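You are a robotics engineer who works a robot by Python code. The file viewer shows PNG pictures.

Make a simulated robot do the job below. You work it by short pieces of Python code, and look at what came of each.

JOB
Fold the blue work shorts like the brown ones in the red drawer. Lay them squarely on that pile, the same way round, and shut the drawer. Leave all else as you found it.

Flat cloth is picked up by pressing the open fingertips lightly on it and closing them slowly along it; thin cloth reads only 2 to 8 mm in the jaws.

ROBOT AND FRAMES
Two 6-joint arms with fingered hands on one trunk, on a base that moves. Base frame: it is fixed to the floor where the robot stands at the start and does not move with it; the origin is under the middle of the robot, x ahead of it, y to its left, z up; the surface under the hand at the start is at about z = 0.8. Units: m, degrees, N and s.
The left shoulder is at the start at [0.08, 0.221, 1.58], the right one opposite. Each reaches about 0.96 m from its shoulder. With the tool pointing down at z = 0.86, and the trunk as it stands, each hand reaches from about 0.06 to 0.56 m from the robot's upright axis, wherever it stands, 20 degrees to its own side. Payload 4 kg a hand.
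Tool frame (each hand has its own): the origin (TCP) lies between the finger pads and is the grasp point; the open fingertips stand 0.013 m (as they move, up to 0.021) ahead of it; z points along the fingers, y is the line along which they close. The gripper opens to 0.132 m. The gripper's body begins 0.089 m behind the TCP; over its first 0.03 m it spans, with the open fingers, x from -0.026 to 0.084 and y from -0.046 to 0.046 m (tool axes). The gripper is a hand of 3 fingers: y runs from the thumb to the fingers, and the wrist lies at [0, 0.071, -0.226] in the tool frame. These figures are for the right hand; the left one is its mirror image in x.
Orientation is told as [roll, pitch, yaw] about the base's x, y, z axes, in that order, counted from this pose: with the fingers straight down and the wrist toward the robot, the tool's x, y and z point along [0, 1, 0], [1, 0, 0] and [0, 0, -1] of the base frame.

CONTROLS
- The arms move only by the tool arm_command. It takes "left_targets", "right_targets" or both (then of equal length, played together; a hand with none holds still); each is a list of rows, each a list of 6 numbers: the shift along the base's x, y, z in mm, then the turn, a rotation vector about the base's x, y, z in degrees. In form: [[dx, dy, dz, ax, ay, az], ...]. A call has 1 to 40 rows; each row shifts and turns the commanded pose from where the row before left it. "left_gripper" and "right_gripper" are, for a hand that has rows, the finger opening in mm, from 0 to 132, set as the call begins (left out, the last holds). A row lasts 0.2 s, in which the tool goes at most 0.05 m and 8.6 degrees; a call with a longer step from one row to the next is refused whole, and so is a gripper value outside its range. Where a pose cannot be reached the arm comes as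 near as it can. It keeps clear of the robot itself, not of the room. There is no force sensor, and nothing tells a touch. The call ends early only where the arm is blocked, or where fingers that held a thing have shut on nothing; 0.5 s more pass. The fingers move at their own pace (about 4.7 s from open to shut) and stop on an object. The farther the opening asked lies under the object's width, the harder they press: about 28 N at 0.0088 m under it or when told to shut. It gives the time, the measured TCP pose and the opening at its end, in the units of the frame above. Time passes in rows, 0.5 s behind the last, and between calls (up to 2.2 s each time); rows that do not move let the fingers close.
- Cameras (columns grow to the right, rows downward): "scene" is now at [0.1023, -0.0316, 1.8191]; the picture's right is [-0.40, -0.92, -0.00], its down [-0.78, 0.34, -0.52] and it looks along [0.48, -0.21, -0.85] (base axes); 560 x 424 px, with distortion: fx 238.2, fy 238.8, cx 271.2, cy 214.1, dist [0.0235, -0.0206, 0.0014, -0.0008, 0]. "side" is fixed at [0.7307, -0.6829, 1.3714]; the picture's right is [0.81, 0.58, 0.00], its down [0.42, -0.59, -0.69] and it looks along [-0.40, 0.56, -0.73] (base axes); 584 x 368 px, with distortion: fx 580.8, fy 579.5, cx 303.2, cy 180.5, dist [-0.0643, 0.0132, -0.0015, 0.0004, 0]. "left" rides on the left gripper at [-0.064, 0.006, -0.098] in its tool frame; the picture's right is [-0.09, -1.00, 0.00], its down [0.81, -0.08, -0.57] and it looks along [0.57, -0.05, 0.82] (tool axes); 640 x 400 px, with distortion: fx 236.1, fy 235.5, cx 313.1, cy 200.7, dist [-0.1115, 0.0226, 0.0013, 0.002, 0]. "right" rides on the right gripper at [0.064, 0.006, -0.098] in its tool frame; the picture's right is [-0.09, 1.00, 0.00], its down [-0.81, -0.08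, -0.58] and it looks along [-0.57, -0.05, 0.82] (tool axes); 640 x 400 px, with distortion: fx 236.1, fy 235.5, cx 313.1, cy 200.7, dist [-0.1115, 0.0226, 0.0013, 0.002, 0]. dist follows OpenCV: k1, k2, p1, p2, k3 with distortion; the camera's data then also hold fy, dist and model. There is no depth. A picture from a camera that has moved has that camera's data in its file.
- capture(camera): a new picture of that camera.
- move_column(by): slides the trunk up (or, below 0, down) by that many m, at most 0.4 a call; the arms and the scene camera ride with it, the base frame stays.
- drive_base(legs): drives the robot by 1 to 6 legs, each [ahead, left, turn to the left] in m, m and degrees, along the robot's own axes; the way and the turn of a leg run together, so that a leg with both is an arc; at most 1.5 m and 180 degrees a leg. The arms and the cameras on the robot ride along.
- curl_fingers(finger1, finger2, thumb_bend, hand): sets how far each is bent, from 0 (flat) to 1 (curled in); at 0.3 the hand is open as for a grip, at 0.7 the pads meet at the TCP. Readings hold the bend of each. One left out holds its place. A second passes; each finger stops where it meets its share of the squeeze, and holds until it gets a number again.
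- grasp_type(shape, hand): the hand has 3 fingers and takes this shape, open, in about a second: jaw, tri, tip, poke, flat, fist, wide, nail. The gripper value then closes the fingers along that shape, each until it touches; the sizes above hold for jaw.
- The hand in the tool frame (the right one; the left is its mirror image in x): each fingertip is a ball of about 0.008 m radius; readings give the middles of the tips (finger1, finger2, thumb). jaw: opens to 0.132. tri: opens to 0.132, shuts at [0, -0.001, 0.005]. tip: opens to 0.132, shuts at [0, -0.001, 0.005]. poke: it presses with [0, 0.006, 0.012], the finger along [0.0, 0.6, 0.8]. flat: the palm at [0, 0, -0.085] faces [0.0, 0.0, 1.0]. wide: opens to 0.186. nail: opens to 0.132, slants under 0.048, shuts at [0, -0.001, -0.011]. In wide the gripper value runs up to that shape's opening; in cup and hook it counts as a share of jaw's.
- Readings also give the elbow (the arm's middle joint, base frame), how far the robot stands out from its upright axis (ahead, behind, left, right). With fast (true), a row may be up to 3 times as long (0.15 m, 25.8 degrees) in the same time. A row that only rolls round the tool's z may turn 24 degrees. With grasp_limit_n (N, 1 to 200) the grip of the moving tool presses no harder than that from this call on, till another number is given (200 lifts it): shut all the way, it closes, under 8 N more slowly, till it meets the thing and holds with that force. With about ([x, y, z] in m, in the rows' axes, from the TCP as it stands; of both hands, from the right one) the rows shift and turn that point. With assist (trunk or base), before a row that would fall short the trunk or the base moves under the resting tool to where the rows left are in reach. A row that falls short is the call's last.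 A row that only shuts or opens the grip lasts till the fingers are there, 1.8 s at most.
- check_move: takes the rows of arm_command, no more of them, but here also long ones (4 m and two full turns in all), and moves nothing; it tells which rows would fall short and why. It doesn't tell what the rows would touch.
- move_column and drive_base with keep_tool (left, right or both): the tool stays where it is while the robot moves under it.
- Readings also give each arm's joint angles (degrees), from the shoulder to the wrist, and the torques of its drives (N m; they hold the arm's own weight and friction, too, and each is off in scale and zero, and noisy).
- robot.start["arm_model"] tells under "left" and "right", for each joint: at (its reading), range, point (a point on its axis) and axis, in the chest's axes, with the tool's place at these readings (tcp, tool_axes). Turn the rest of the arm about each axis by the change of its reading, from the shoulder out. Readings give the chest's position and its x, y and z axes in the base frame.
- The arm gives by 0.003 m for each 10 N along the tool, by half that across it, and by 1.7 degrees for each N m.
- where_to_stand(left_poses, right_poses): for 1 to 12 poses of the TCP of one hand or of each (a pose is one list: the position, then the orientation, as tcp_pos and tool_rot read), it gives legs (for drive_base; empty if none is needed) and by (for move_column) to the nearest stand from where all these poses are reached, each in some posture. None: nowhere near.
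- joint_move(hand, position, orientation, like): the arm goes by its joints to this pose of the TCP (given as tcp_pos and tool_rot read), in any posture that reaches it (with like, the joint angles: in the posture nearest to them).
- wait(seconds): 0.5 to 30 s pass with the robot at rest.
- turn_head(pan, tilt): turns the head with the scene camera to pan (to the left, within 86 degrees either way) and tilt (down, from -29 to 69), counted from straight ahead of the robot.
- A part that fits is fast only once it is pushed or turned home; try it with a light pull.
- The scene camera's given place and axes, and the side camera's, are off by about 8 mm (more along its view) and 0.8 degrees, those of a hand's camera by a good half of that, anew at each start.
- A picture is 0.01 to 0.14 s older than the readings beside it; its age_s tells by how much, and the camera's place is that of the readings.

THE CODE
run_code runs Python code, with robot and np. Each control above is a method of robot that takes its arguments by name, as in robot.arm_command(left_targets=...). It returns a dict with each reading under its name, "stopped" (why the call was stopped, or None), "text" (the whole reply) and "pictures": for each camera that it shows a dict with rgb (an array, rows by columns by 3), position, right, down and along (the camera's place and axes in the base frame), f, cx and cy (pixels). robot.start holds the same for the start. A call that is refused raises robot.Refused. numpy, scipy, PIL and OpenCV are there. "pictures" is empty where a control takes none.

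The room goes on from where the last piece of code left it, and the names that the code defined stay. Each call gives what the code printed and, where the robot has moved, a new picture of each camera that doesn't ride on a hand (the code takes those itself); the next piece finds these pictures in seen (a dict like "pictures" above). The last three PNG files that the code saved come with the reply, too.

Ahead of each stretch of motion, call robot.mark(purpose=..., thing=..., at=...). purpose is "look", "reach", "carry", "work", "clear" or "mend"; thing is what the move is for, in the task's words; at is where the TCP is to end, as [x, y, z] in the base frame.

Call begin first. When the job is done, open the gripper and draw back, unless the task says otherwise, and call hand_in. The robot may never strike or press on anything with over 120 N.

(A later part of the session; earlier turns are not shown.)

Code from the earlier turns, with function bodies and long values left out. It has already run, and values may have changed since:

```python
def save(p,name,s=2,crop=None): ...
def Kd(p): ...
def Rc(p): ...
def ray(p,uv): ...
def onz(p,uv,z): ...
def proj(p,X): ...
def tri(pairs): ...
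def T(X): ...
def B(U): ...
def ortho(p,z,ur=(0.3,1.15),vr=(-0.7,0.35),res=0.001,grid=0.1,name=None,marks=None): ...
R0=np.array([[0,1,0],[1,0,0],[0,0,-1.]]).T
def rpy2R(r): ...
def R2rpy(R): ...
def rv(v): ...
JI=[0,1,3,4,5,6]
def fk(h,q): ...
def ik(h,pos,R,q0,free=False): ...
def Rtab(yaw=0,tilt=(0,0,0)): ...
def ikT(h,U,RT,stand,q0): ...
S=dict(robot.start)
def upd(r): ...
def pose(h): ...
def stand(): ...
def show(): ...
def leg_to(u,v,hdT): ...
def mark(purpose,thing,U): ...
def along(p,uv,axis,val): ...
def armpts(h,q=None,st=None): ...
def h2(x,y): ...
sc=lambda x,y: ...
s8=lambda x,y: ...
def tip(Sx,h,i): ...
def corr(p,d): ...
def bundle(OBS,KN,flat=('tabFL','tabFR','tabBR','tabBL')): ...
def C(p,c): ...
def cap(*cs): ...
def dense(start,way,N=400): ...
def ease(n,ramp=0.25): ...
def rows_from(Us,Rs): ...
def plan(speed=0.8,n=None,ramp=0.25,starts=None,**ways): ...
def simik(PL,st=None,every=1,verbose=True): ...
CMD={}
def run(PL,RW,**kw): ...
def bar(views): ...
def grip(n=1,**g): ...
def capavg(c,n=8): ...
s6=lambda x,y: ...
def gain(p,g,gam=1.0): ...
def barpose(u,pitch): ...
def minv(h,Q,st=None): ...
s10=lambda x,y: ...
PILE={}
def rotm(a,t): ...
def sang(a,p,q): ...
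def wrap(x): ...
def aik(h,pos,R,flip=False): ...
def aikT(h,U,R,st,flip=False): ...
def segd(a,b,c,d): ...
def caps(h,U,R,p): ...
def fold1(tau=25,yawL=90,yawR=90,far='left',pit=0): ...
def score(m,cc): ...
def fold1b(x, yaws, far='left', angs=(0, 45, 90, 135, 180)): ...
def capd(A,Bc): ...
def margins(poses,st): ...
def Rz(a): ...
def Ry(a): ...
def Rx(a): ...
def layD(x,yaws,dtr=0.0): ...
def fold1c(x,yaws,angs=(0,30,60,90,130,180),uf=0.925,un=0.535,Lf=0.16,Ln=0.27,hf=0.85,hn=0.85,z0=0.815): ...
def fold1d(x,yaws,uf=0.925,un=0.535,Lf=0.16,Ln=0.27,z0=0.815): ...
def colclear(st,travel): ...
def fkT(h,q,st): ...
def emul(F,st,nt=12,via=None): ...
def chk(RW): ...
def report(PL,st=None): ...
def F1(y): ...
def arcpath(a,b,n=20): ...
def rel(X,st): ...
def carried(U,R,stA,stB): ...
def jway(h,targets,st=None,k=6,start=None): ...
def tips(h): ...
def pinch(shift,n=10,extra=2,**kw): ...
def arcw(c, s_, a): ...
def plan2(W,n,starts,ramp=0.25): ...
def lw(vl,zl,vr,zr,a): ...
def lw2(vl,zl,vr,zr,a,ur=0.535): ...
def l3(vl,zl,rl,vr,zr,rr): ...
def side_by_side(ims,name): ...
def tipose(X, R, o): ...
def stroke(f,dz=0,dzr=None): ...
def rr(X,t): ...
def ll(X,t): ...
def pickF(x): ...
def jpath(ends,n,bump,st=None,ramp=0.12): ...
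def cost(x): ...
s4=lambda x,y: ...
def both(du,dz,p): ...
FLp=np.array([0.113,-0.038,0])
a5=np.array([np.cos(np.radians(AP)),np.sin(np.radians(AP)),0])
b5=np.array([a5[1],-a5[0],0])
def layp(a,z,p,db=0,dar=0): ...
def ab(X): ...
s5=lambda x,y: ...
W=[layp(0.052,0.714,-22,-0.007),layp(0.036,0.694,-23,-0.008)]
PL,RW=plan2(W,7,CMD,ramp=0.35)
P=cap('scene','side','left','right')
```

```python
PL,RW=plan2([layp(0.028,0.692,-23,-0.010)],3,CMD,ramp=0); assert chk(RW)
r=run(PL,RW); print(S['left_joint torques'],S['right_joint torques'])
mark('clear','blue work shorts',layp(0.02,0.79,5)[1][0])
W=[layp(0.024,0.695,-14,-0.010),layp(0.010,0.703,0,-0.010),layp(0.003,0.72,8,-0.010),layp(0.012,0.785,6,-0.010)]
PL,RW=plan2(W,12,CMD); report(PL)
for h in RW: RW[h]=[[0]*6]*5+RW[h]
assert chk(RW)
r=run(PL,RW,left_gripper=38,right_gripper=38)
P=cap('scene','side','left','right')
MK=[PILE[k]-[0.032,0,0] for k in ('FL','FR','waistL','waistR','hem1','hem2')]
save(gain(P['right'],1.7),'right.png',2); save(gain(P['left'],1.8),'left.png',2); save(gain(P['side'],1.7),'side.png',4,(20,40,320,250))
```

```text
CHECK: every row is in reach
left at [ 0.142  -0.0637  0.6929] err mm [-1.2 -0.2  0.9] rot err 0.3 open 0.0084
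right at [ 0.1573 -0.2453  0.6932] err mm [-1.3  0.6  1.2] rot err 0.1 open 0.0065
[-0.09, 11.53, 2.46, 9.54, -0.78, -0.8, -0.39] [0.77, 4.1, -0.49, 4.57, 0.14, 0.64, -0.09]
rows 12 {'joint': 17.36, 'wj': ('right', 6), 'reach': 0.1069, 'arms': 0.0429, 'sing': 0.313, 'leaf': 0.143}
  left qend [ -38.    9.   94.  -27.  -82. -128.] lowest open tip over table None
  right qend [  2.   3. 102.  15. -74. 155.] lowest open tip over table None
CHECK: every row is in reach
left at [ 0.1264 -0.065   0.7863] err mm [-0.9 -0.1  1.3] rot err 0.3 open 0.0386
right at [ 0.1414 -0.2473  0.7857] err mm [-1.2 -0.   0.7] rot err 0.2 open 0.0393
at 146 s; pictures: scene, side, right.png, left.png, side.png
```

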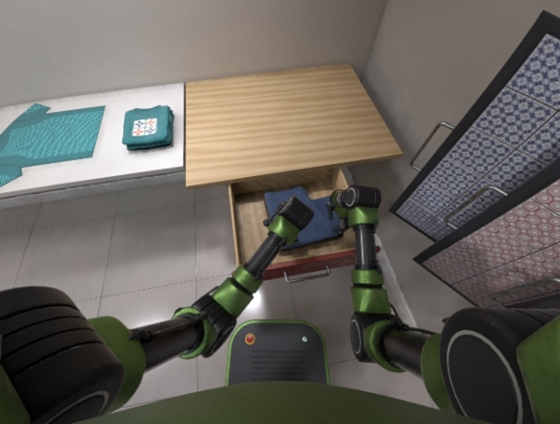

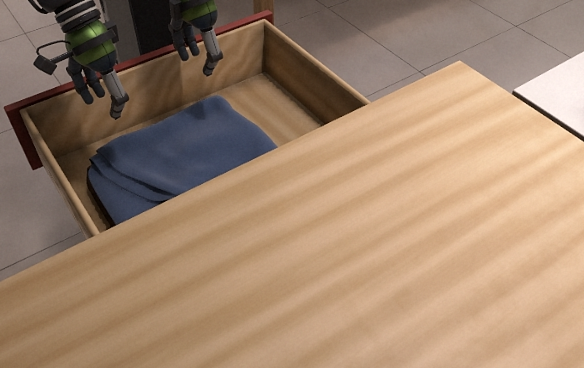

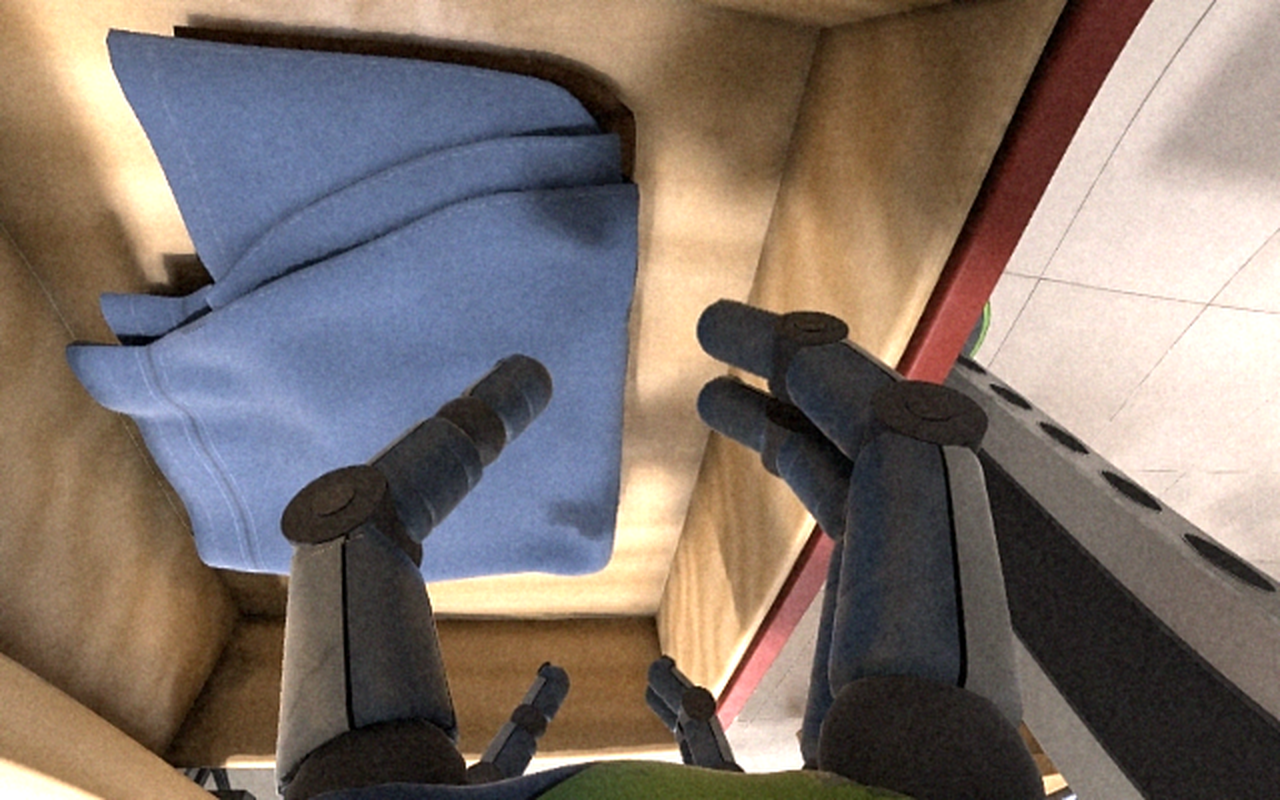

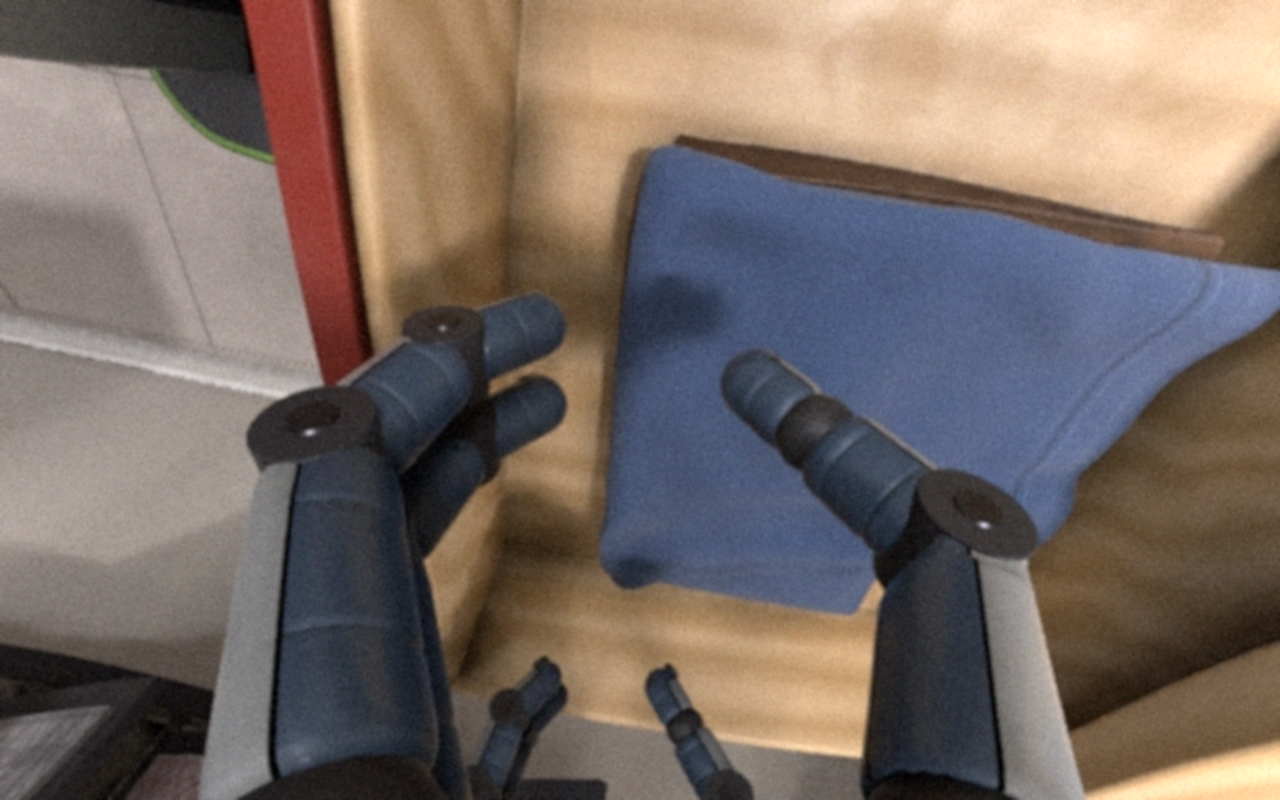

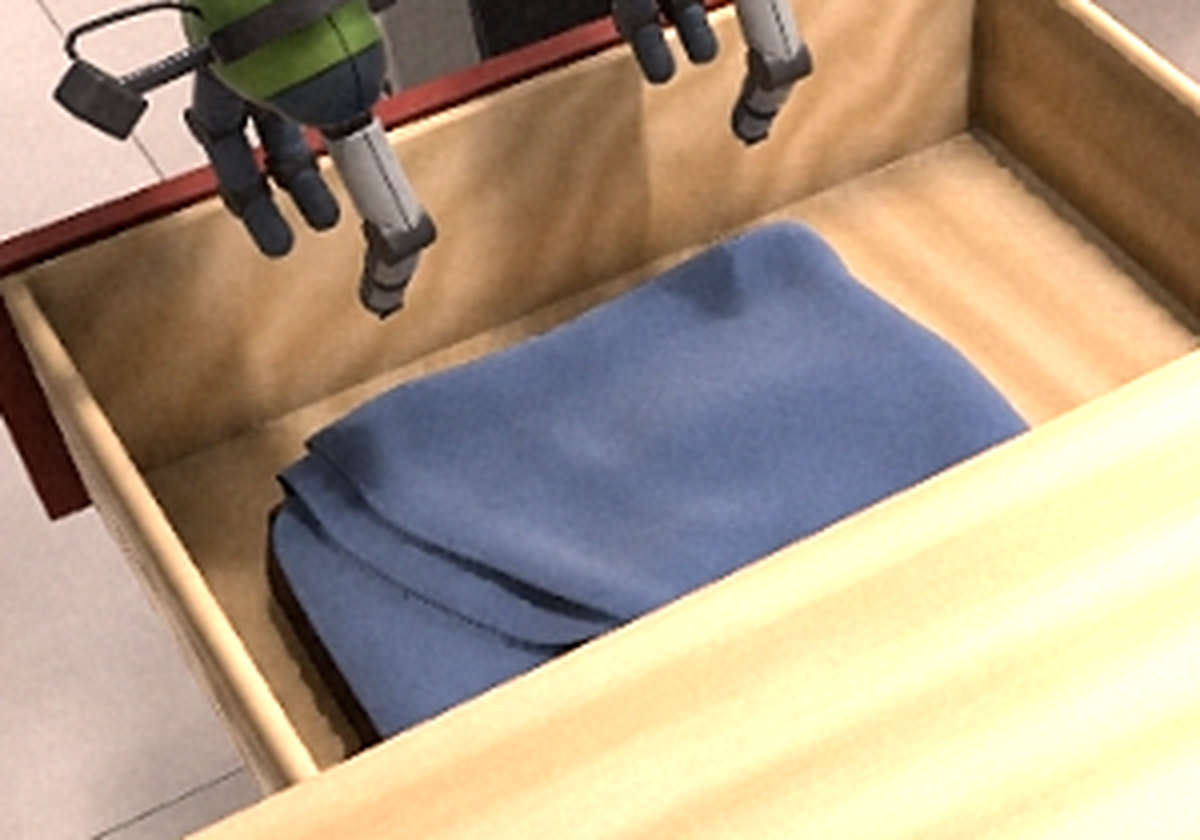

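```python
P13={c:capavg(c,6) for c in ('scene','side','left','right')}; P=P13
sd=lambda x,y:(20+x/4-.375,40+y/4-.375)
for nm,pp in [('FL',[(P['left'],h2(655,152)),(P['side'],sd(790,222)),(P['right'],h2(603,570))]),('FR top',[(P['right'],h2(637,184)),(P['side'],sd(308,443))]),('FR low',[(P['right'],h2(619,134)),(P['side'],sd(277,477))]),('hem R',[(P['right'],h2(108,30)),(P['left'],h2(853,612))])]:
    X,e=tri(pp); print(nm,ab(T(X)),np.round(e,4))
for k in ('FL','FR','waistL','waistR','hem1','hem2'): print('brown',k,ab(PILE[k]-[0.032,0,0]))
ims=[ortho(gain(P[c],g),0.676,ur=(0.05,0.45),vr=(-0.38,0.04),res=0.0007,grid=0.05,marks=MK) for c,g in (('left',1.8),('right',1.6))]
side_by_side(ims,'o_hands.png')
save(gain(P['scene'],1.6),'scene.png',7,(235,165,375,275))
```

```text
FL [ 0.005 -0.01   0.685] [0.0028 0.0039 0.0022]
FR top [-0.002  0.243  0.687] [0.0007 0.0007]
FR low [0.005 0.262 0.684] [0.0012 0.0012]
hem R [0.199 0.296 0.664] [0.0006 0.0006]
brown FL [ 0.001 -0.001  0.661]
brown FR [-0.002  0.271  0.661]
brown waistL [ 0.27  -0.007  0.652]
brown waistR [0.266 0.184 0.656]
brown hem1 [0.197 0.284 0.653]
brown hem2 [0.183 0.302 0.65 ]
at 146 s; pictures: o_hands.png, scene.png
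```

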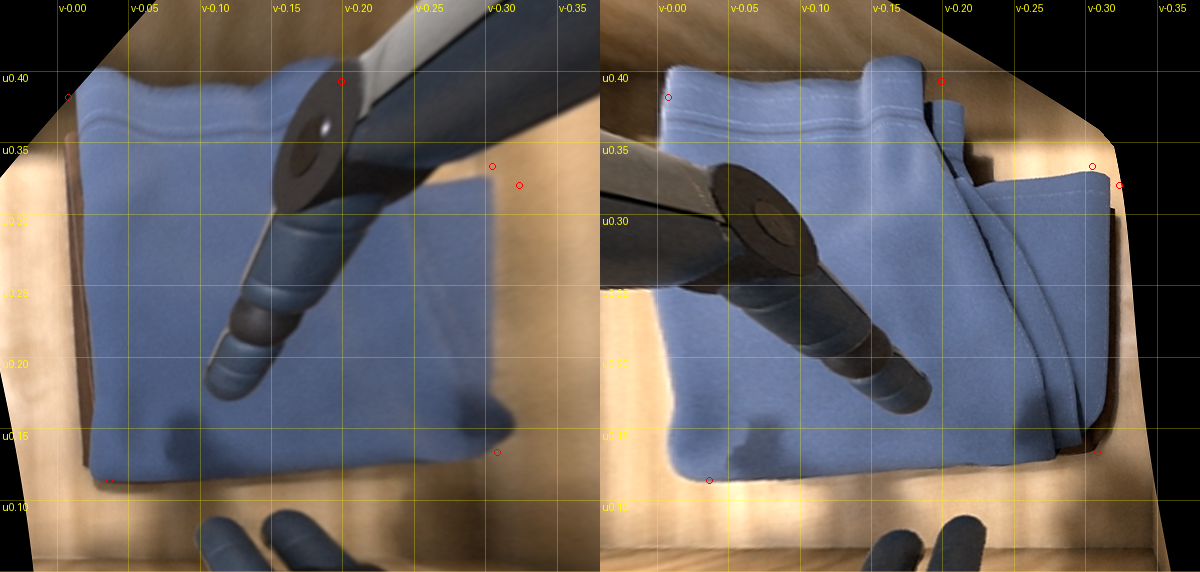

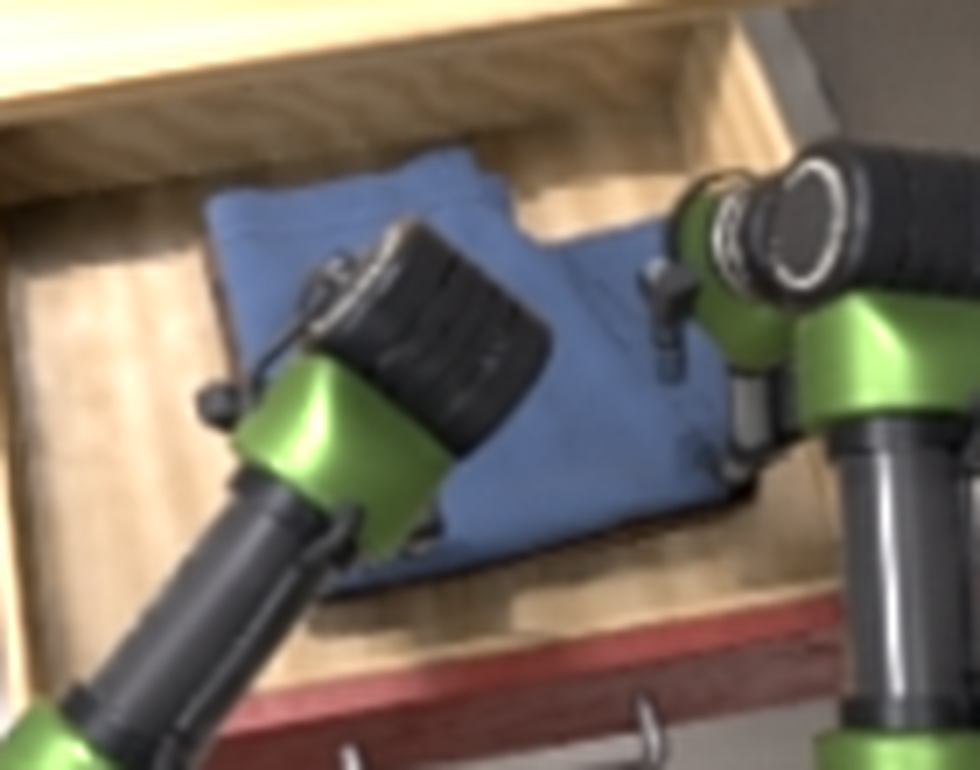

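```python
st=stand(); st2=(st[0],st[1],st[2],st[3]-0.10)
RP=Ry(-64)@Rz(180)@R0; RRp=Ry(-15)@Rz(200)@R0
def push(uf): return (np.array([uf-0.0105,0.008,0.697]),RP)   # fingertips on a face at u=uf
park=(np.array([0.30,-0.29,0.89]),RRp)
for uf in (-0.02,0.02,0.2,0.425): print(uf,margins([{'left':push(uf),'right':park}],st2),np.round(aikT('left',*push(uf),st2)[0][JI]))
pre=(push(-0.02)[0]+[0,0,0.115],RP)
W=[((np.array([0.10,-0.045,0.825]),Ry(-14)@Rz(183)@R0),(np.array([0.18,-0.262,0.86]),Ry(-2)@Rz(195)@R0)),
   ((np.array([0.025,-0.01,0.835]),Ry(-44)@Rz(181)@R0),(np.array([0.26,-0.283,0.955]),Ry(-11)@Rz(199)@R0)),(pre,(park[0]+[0,0,0.10],RRp))]
PL,RW=plan2(W,14,{h:pose(h) for h in ('left','right')}); report(PL); assert chk(RW)
mark('reach','red drawer',push(0.02)[0])
r=run(PL,RW,left_gripper=0); assert not r['stopped']
r=upd(robot.move_column(by=-0.10)); show()
ps=capavg('scene',10); P=cap('side','left','right'); P['scene']=ps; P14=P
ortho(gain(ps,1.6),0.676,ur=(0.0,0.48),vr=(-0.42,0.18),res=0.0006,grid=0.05,name='o_scene.png',marks=MK)
save(gain(P['right'],1.6),'right.png',2); save(gain(P['left'],1.8),'left.png',2)
```

```text
-0.02 {'joint': 10.04, 'wj': ('left', 5), 'reach': 0.1489, 'arms': 0.1829, 'sing': 0.258, 'leaf': 0.088} [ -92.  -15.   88. -100. -105.  -76.]
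0.02 {'joint': 18.36, 'wj': ('left', 5), 'reach': 0.1512, 'arms': 0.1824, 'sing': 0.253, 'leaf': 0.088} [ -83.  -16.   89. -103.  -97.  -74.]
0.2 {'joint': 24.18, 'wj': ('right', 6), 'reach': 0.1271, 'arms': 0.171, 'sing': 0.303, 'leaf': 0.088} [ -46.   -8.   82. -115.  -63.  -64.]
0.425 {'joint': 24.18, 'wj': ('right', 6), 'reach': 0.0287, 'arms': 0.2417, 'sing': 0.467, 'leaf': 0.088} [ -23.   20.   46. -136.  -49.  -41.]
rows 14 {'joint': 10.5, 'wj': ('left', 5), 'reach': 0.1622, 'arms': 0.0427, 'sing': 0.258, 'leaf': 0.088}
  left qend [ -92.  -16.   91. -101. -104.  -79.] lowest open tip over table None
  right qend [  7.  25. 102.  26. -79. 148.] lowest open tip over table None
CHECK: every row is in reach
left at [-0.0311  0.0082  0.8122] err mm [-0.6  0.2  0.2] rot err 0.2 open 0.0
right at [ 0.3009 -0.2893  0.9902] err mm [0.9 0.7 0.2] rot err 0.3 open 0.0393
left U [-0.0311  0.0079  0.7123] rpyT [   0.1   64.4 -179.9] open 0.0 q [-92.3, -15.6, 0.0, 91.2, -101.4, -105.3, -78.5]
right U [ 0.3005 -0.2893  0.8903] rpyT [   5.    13.9 -159.4] open 0.0393 q [6.4, 24.7, 0.0, 102.7, 26.2, -79.1, 148.3]
stand [ -0.327   0.056 -10.2     1.24 ] t 151.2
at 151 s; pictures: scene, side, o_scene.png, right.png, left.png
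```

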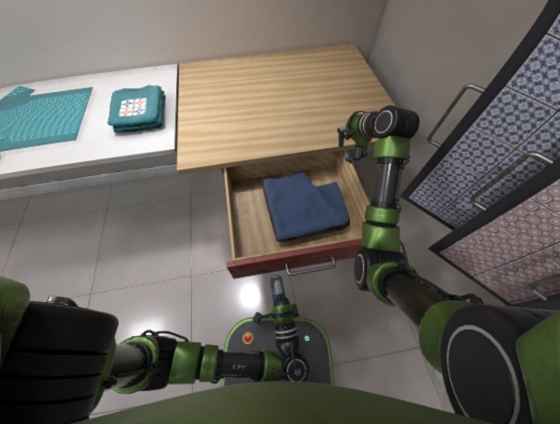

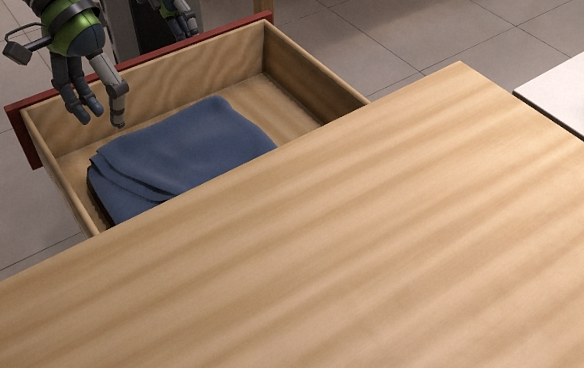

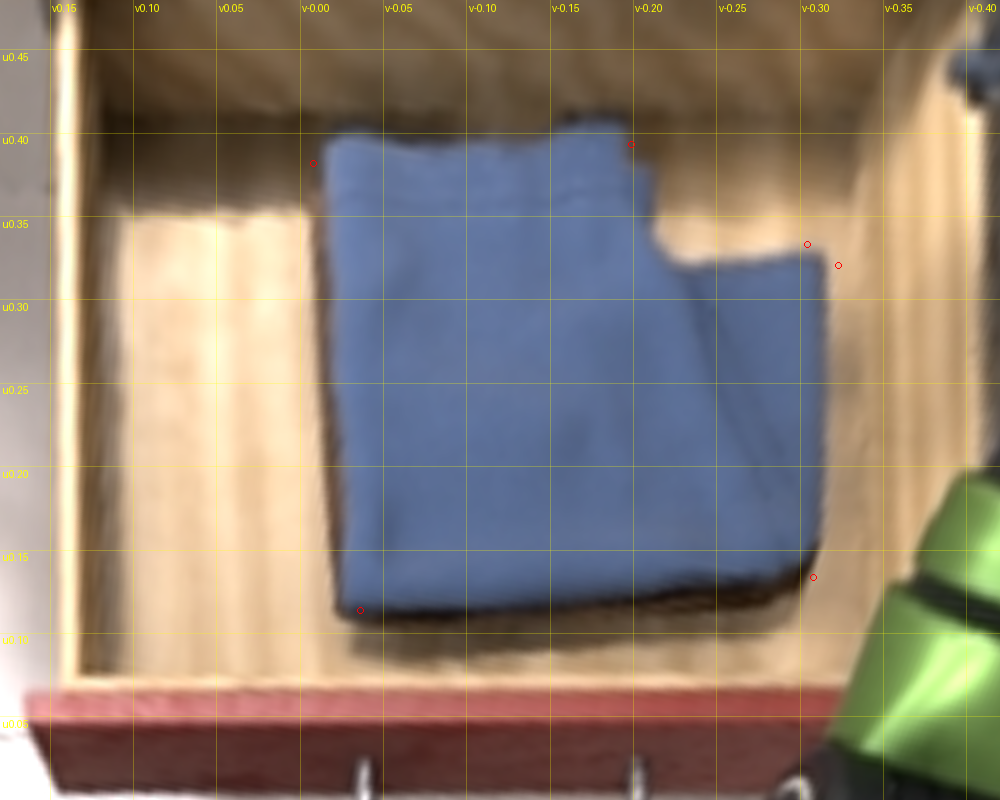

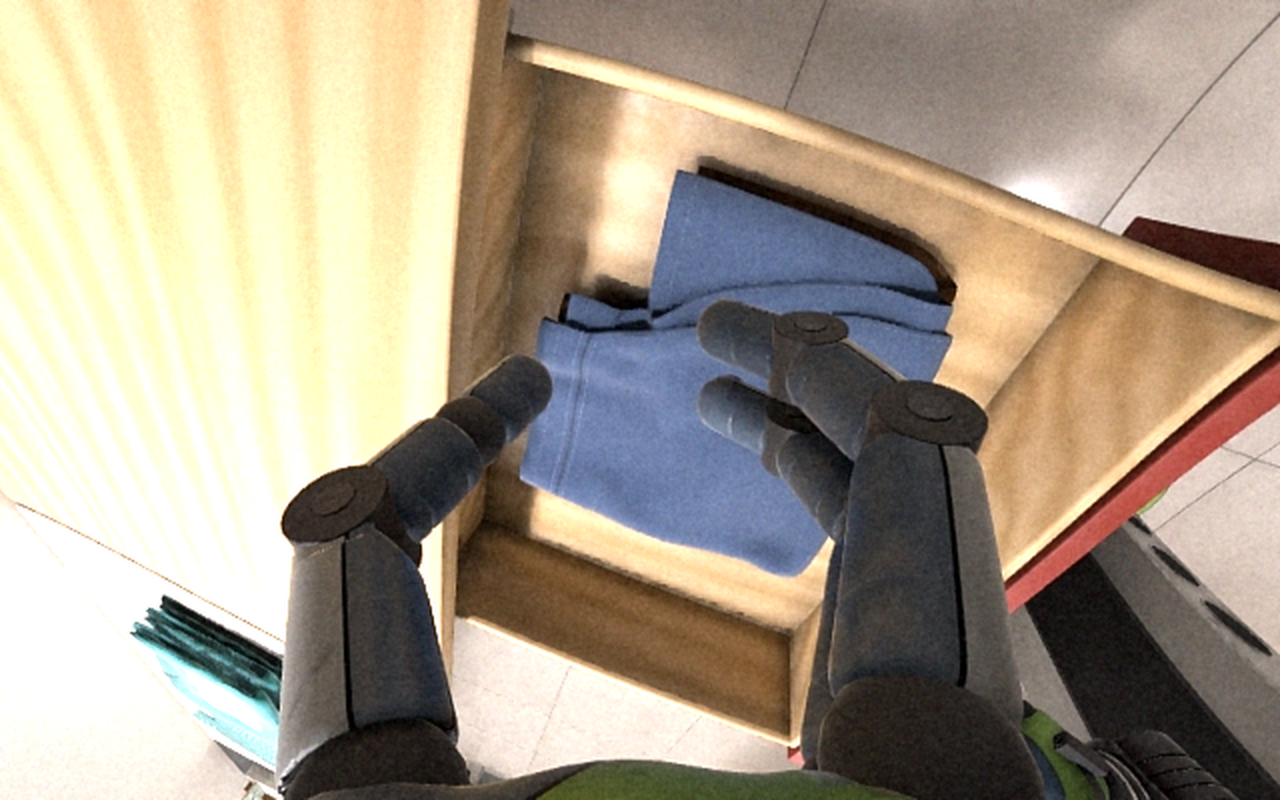

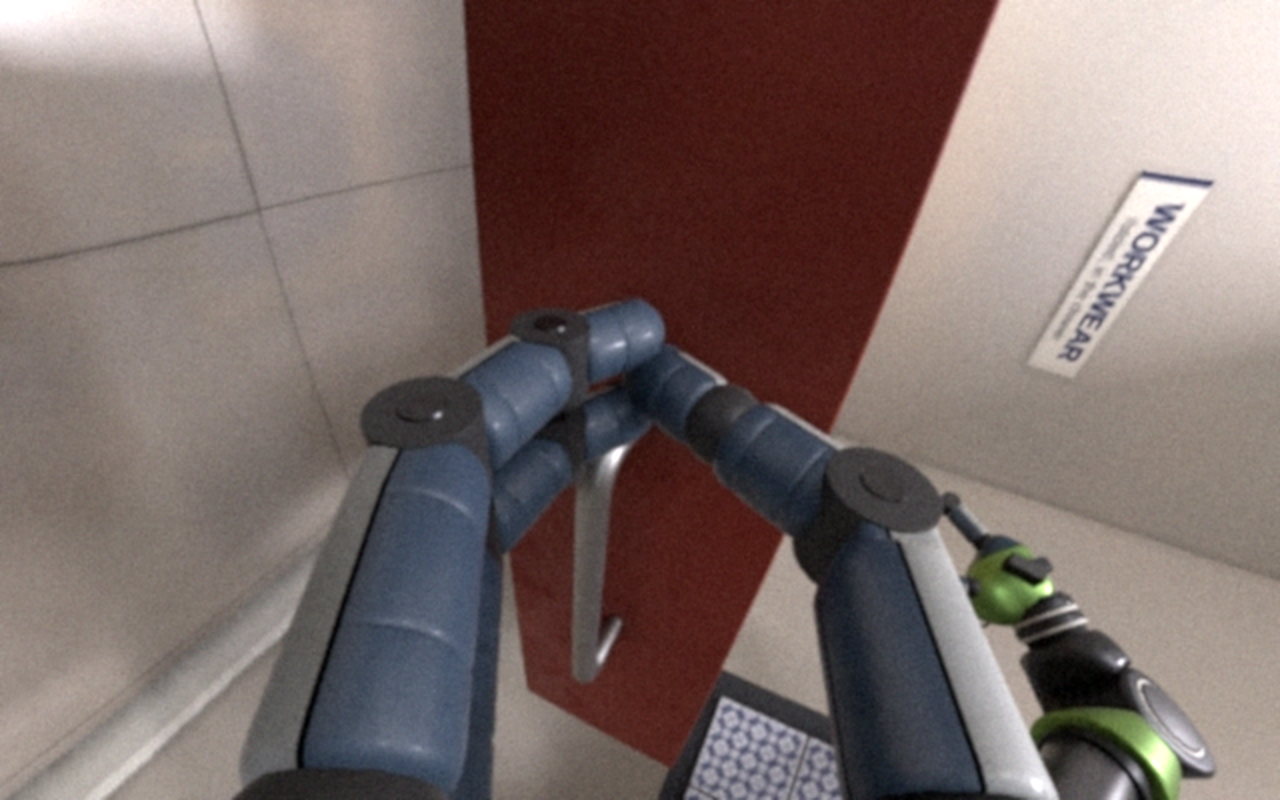

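```python
import inspect
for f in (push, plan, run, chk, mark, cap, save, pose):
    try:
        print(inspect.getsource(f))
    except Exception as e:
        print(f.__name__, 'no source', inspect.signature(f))
print(pose('left'))
print(push(0.02)); print(push(0.415))
ps = cap('scene','side','left')
print(type(ps))
```

```text
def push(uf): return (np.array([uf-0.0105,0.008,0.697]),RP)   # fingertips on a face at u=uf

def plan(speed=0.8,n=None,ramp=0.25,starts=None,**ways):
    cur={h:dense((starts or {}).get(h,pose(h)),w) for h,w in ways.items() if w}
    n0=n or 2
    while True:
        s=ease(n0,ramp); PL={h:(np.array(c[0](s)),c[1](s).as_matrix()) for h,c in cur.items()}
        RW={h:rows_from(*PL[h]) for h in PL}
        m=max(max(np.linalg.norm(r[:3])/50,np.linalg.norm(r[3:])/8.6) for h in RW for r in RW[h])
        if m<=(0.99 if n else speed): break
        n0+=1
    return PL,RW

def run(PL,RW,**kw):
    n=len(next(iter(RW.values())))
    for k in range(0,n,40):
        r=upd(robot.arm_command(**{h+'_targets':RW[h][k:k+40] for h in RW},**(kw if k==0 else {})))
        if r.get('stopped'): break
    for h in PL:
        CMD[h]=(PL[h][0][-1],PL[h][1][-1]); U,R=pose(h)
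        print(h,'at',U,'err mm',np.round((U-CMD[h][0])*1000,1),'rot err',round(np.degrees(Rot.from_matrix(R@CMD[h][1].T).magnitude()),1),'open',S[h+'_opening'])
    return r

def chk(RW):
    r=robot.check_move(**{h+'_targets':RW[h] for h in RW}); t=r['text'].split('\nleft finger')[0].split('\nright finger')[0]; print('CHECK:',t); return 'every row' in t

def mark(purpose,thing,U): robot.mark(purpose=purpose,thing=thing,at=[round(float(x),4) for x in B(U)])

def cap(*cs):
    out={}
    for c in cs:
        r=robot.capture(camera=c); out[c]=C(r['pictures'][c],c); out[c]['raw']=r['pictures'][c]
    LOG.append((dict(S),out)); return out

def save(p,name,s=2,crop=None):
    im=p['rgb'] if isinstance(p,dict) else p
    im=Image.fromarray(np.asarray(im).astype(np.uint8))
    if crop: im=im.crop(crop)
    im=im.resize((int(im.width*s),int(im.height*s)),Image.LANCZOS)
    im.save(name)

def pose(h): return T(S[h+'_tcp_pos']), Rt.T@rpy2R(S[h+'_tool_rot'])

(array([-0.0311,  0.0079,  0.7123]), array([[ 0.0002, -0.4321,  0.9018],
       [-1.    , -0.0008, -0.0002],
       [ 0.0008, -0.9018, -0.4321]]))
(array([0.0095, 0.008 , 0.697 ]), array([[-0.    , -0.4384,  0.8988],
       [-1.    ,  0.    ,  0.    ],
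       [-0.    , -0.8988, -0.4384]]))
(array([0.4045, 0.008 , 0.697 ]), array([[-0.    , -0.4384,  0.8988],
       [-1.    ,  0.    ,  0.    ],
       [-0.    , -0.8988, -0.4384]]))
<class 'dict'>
at 151 s; pictures: none, as the robot has not moved
```

```python
save(ps['scene'],'a_scene.png',2); save(ps['side'],'a_side.png',2); save(ps['left'],'a_left.png',2)
PL,RW=plan(left=[push(0.02),push(0.415)],speed=0.45)
report(PL); print(len(RW['left'])); print(np.round(np.array(RW['left']),1))
print(chk(RW))
print(tips('left'))
```

```text
rows 27 {'joint': 10.31, 'wj': ('left', 5), 'reach': 0.0338, 'arms': 0.1653, 'sing': 0.253, 'leaf': 0.088}
  left qend [ -23.   19.   49. -135.  -49.  -43.] lowest open tip over table 0.762
27
[[ 2.8 -0.9 -1.3  0.   0.  -0. ]
 [ 4.2 -1.4 -2.1  0.   0.  -0. ]
 [ 7.  -2.3 -3.7  0.   0.1 -0. ]
 [ 9.9 -3.2 -4.8  0.   0.1 -0. ]
 [12.8 -4.2 -3.3  0.1  0.1 -0. ]
 [15.9 -5.2 -0.1  0.   0.  -0. ]
 [18.9 -6.2  0.   0.   0.   0. ]
 [19.7 -6.5  0.   0.   0.   0. ]
 [19.8 -6.5  0.   0.   0.   0. ]
 [19.8 -6.5  0.   0.   0.   0. ]
 [19.9 -6.5  0.   0.   0.   0. ]
 [20.  -6.6  0.   0.   0.   0. ]
 [20.1 -6.6  0.   0.   0.   0. ]
 [20.2 -6.6  0.   0.   0.   0. ]
 [20.3 -6.7  0.   0.   0.   0. ]
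 [20.4 -6.7  0.   0.   0.   0. ]
 [20.6 -6.8  0.   0.   0.   0. ]
 [20.7 -6.8  0.   0.   0.   0. ]
 [20.8 -6.8  0.   0.   0.   0. ]
 [21.  -6.9  0.   0.   0.   0. ]
 [20.3 -6.7  0.   0.   0.   0. ]
 [17.3 -5.7  0.   0.   0.   0. ]
 [14.2 -4.7  0.   0.   0.   0. ]
 [11.1 -3.7  0.   0.   0.   0. ]
 [ 8.  -2.6  0.   0.   0.   0. ]
 [ 4.8 -1.6  0.   0.   0.   0. ]
 [ 3.2 -1.1  0.   0.   0.   0. ]]
CHECK: every row is in reach
True
[[-0.029   0.0198  0.7061]
 [-0.0283 -0.0045  0.7061]
 [-0.0261  0.0084  0.7143]]
at 151 s; pictures: scene, side, a_scene.png, a_side.png, a_left.png
```

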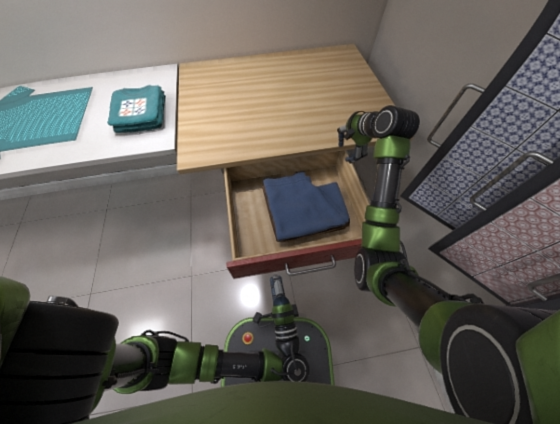

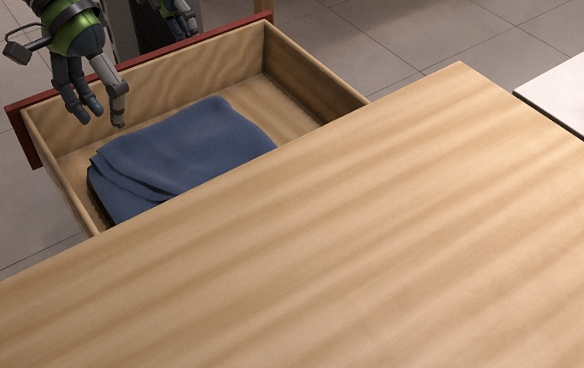

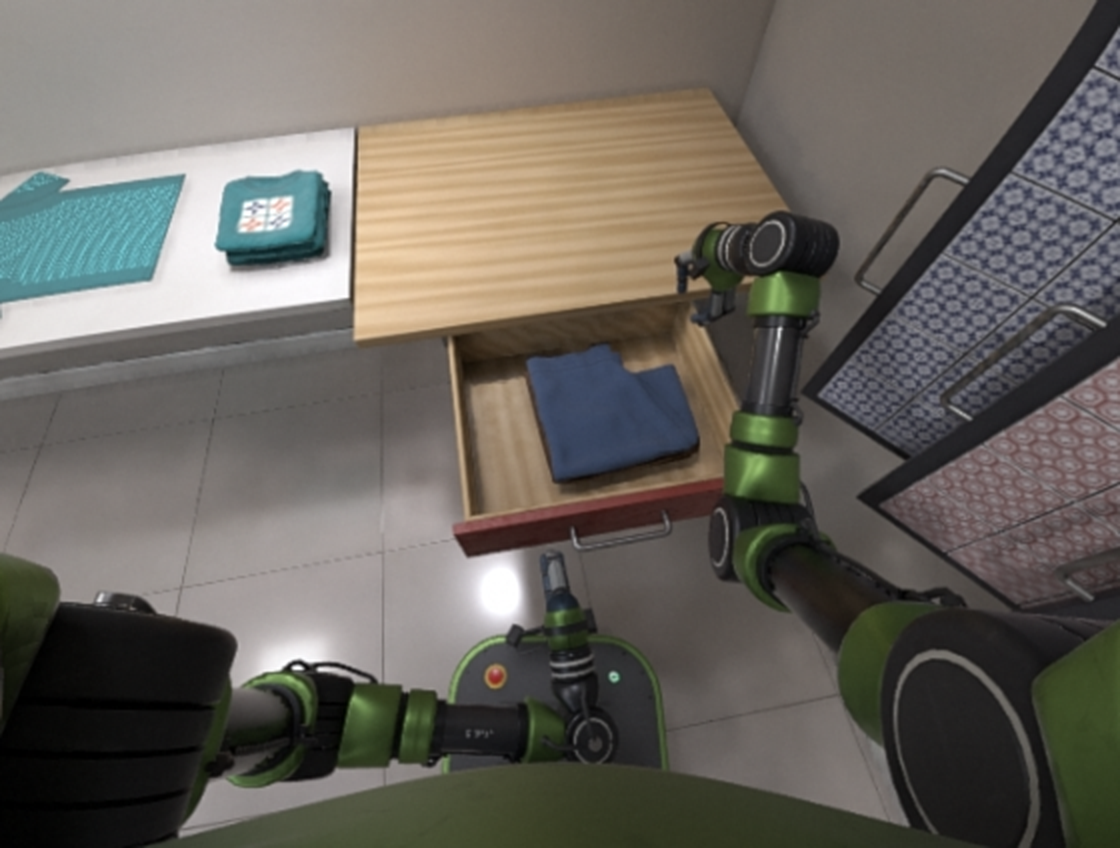

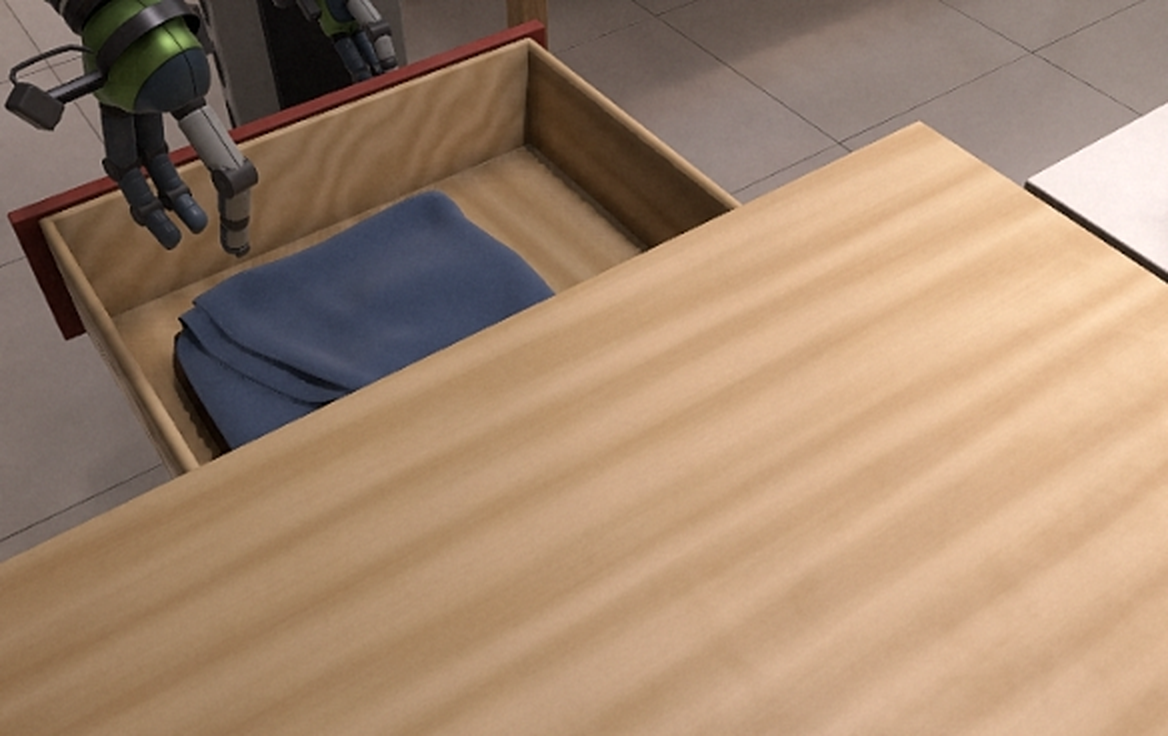

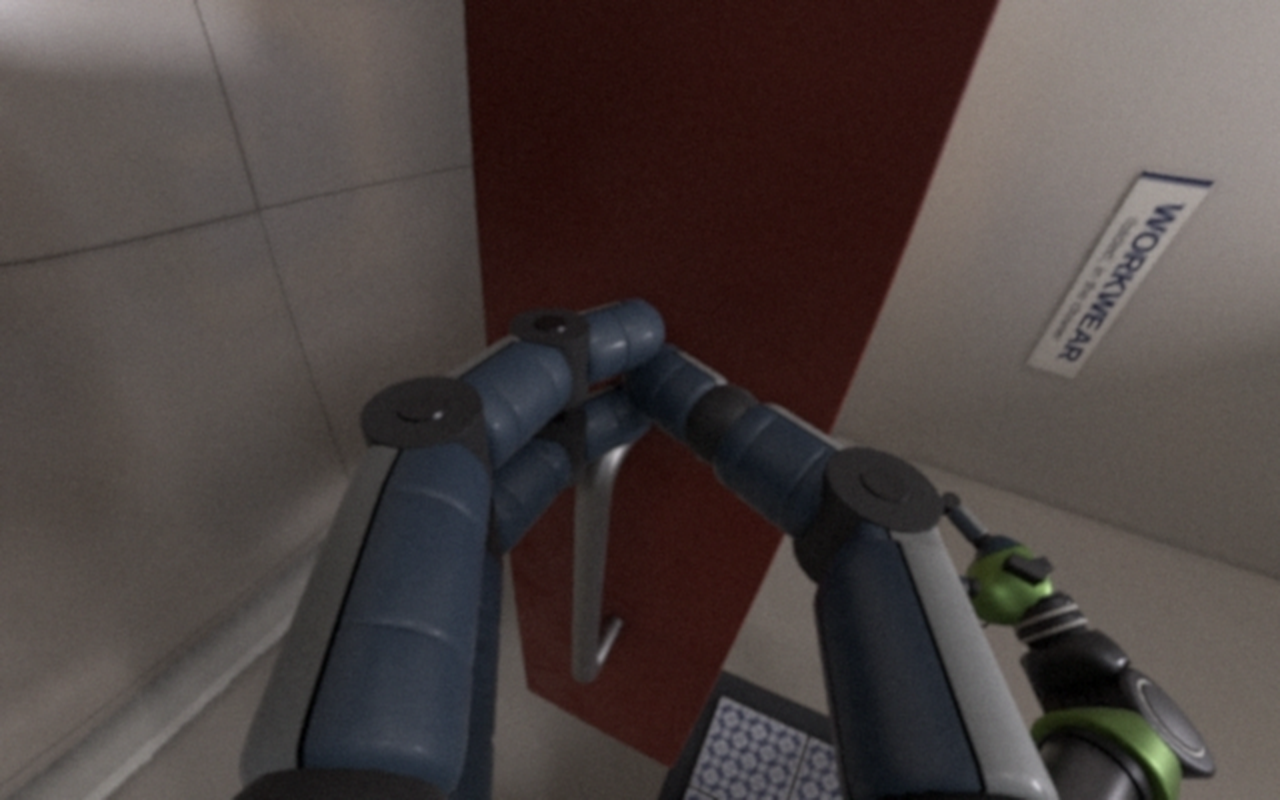

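```python
PL,RW=plan(left=[push(0.02),push(0.421)],speed=0.45,ramp=0.3)
report(PL); print(len(RW['left']))
if chk(RW):
    mark('work','red drawer',push(0.421)[0])
    tq0=np.array(S.get('left_torques',S.get('left_joint_torques',[0])))
    r=run(PL,RW)
    print(r['stopped']); print(r['text'][:1500])
ps=cap('scene','side','left')
save(ps['scene'],'a_scene.png',2); save(ps['left'],'a_left.png',2)
```

```text
rows 29 {'joint': 10.31, 'wj': ('left', 5), 'reach': 0.0304, 'arms': 0.1653, 'sing': 0.253, 'leaf': 0.088}
  left qend [ -23.   20.   47. -136.  -49.  -42.] lowest open tip over table 0.762
29
CHECK: every row is in reach
left at [0.406  0.0083 0.6957] err mm [-4.5  0.3 -1.3] rot err 0.4 open 0.0
None
clock: 157.7
left_tcp_pos: [0.3883, -0.1189, 0.6957]
left_tool_rot: [-0.5, 63.7, 161.2]
left_opening: 0.0
left_shape: jaw
left_bend: [0.73, 0.73, 0.77]
left_fingertips: [[-0.0123, 0.0028, 0.0031], [0.0115, 0.003, 0.0035], [0.0005, 0.0019, -0.0003]]
left_joint angles: [-23.0, 18.3, 0.0, 49.8, -134.7, -48.1, -43.0]
left_joint torques: [2.38, 24.45, 2.83, 13.35, -1.06, -1.28, -0.13]
left_elbow: [-0.024, 0.192, 0.896]
right_tcp_pos: [0.1942, -0.3688, 0.8901]
right_tool_rot: [5.0, 14.0, -177.6]
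right_opening: 0.0393
right_shape: jaw
right_bend: [0.58, 0.58, 0.58]
right_fingertips: [[0.0116, 0.0277, 0.0058], [-0.0119, 0.0266, 0.0044], [-0.001, -0.0281, 0.004]]
right_joint angles: [6.4, 24.7, 0.0, 102.7, 26.2, -79.1, 148.3]
right_joint torques: [0.42, 15.26, -0.46, 4.15, 0.25, 1.19, -0.04]
right_elbow: [-0.1731, -0.185, 0.915]
left joints allow a turn about the tool's z of: [30.0, -280.0]
trunk travel left (down, up): [-0.492, 0.348]
robot x, y, heading: [-0.2956, 0.1557, -28.4]
stands out: [0.75, 0.29, 0.31, 0.33]
chest position: [-0.2939, 0.1547, 1.2396]
chest axes: [[0.8799, -0.4752, -0.0013], [0.4752, 0.8799, 0.0008], [0.0008, -0.0013, 1.0]]
head pan, tilt: [0.1, 60.0]
at 158 s; pictures: scene, side, a_scene.png, a_left.png
```

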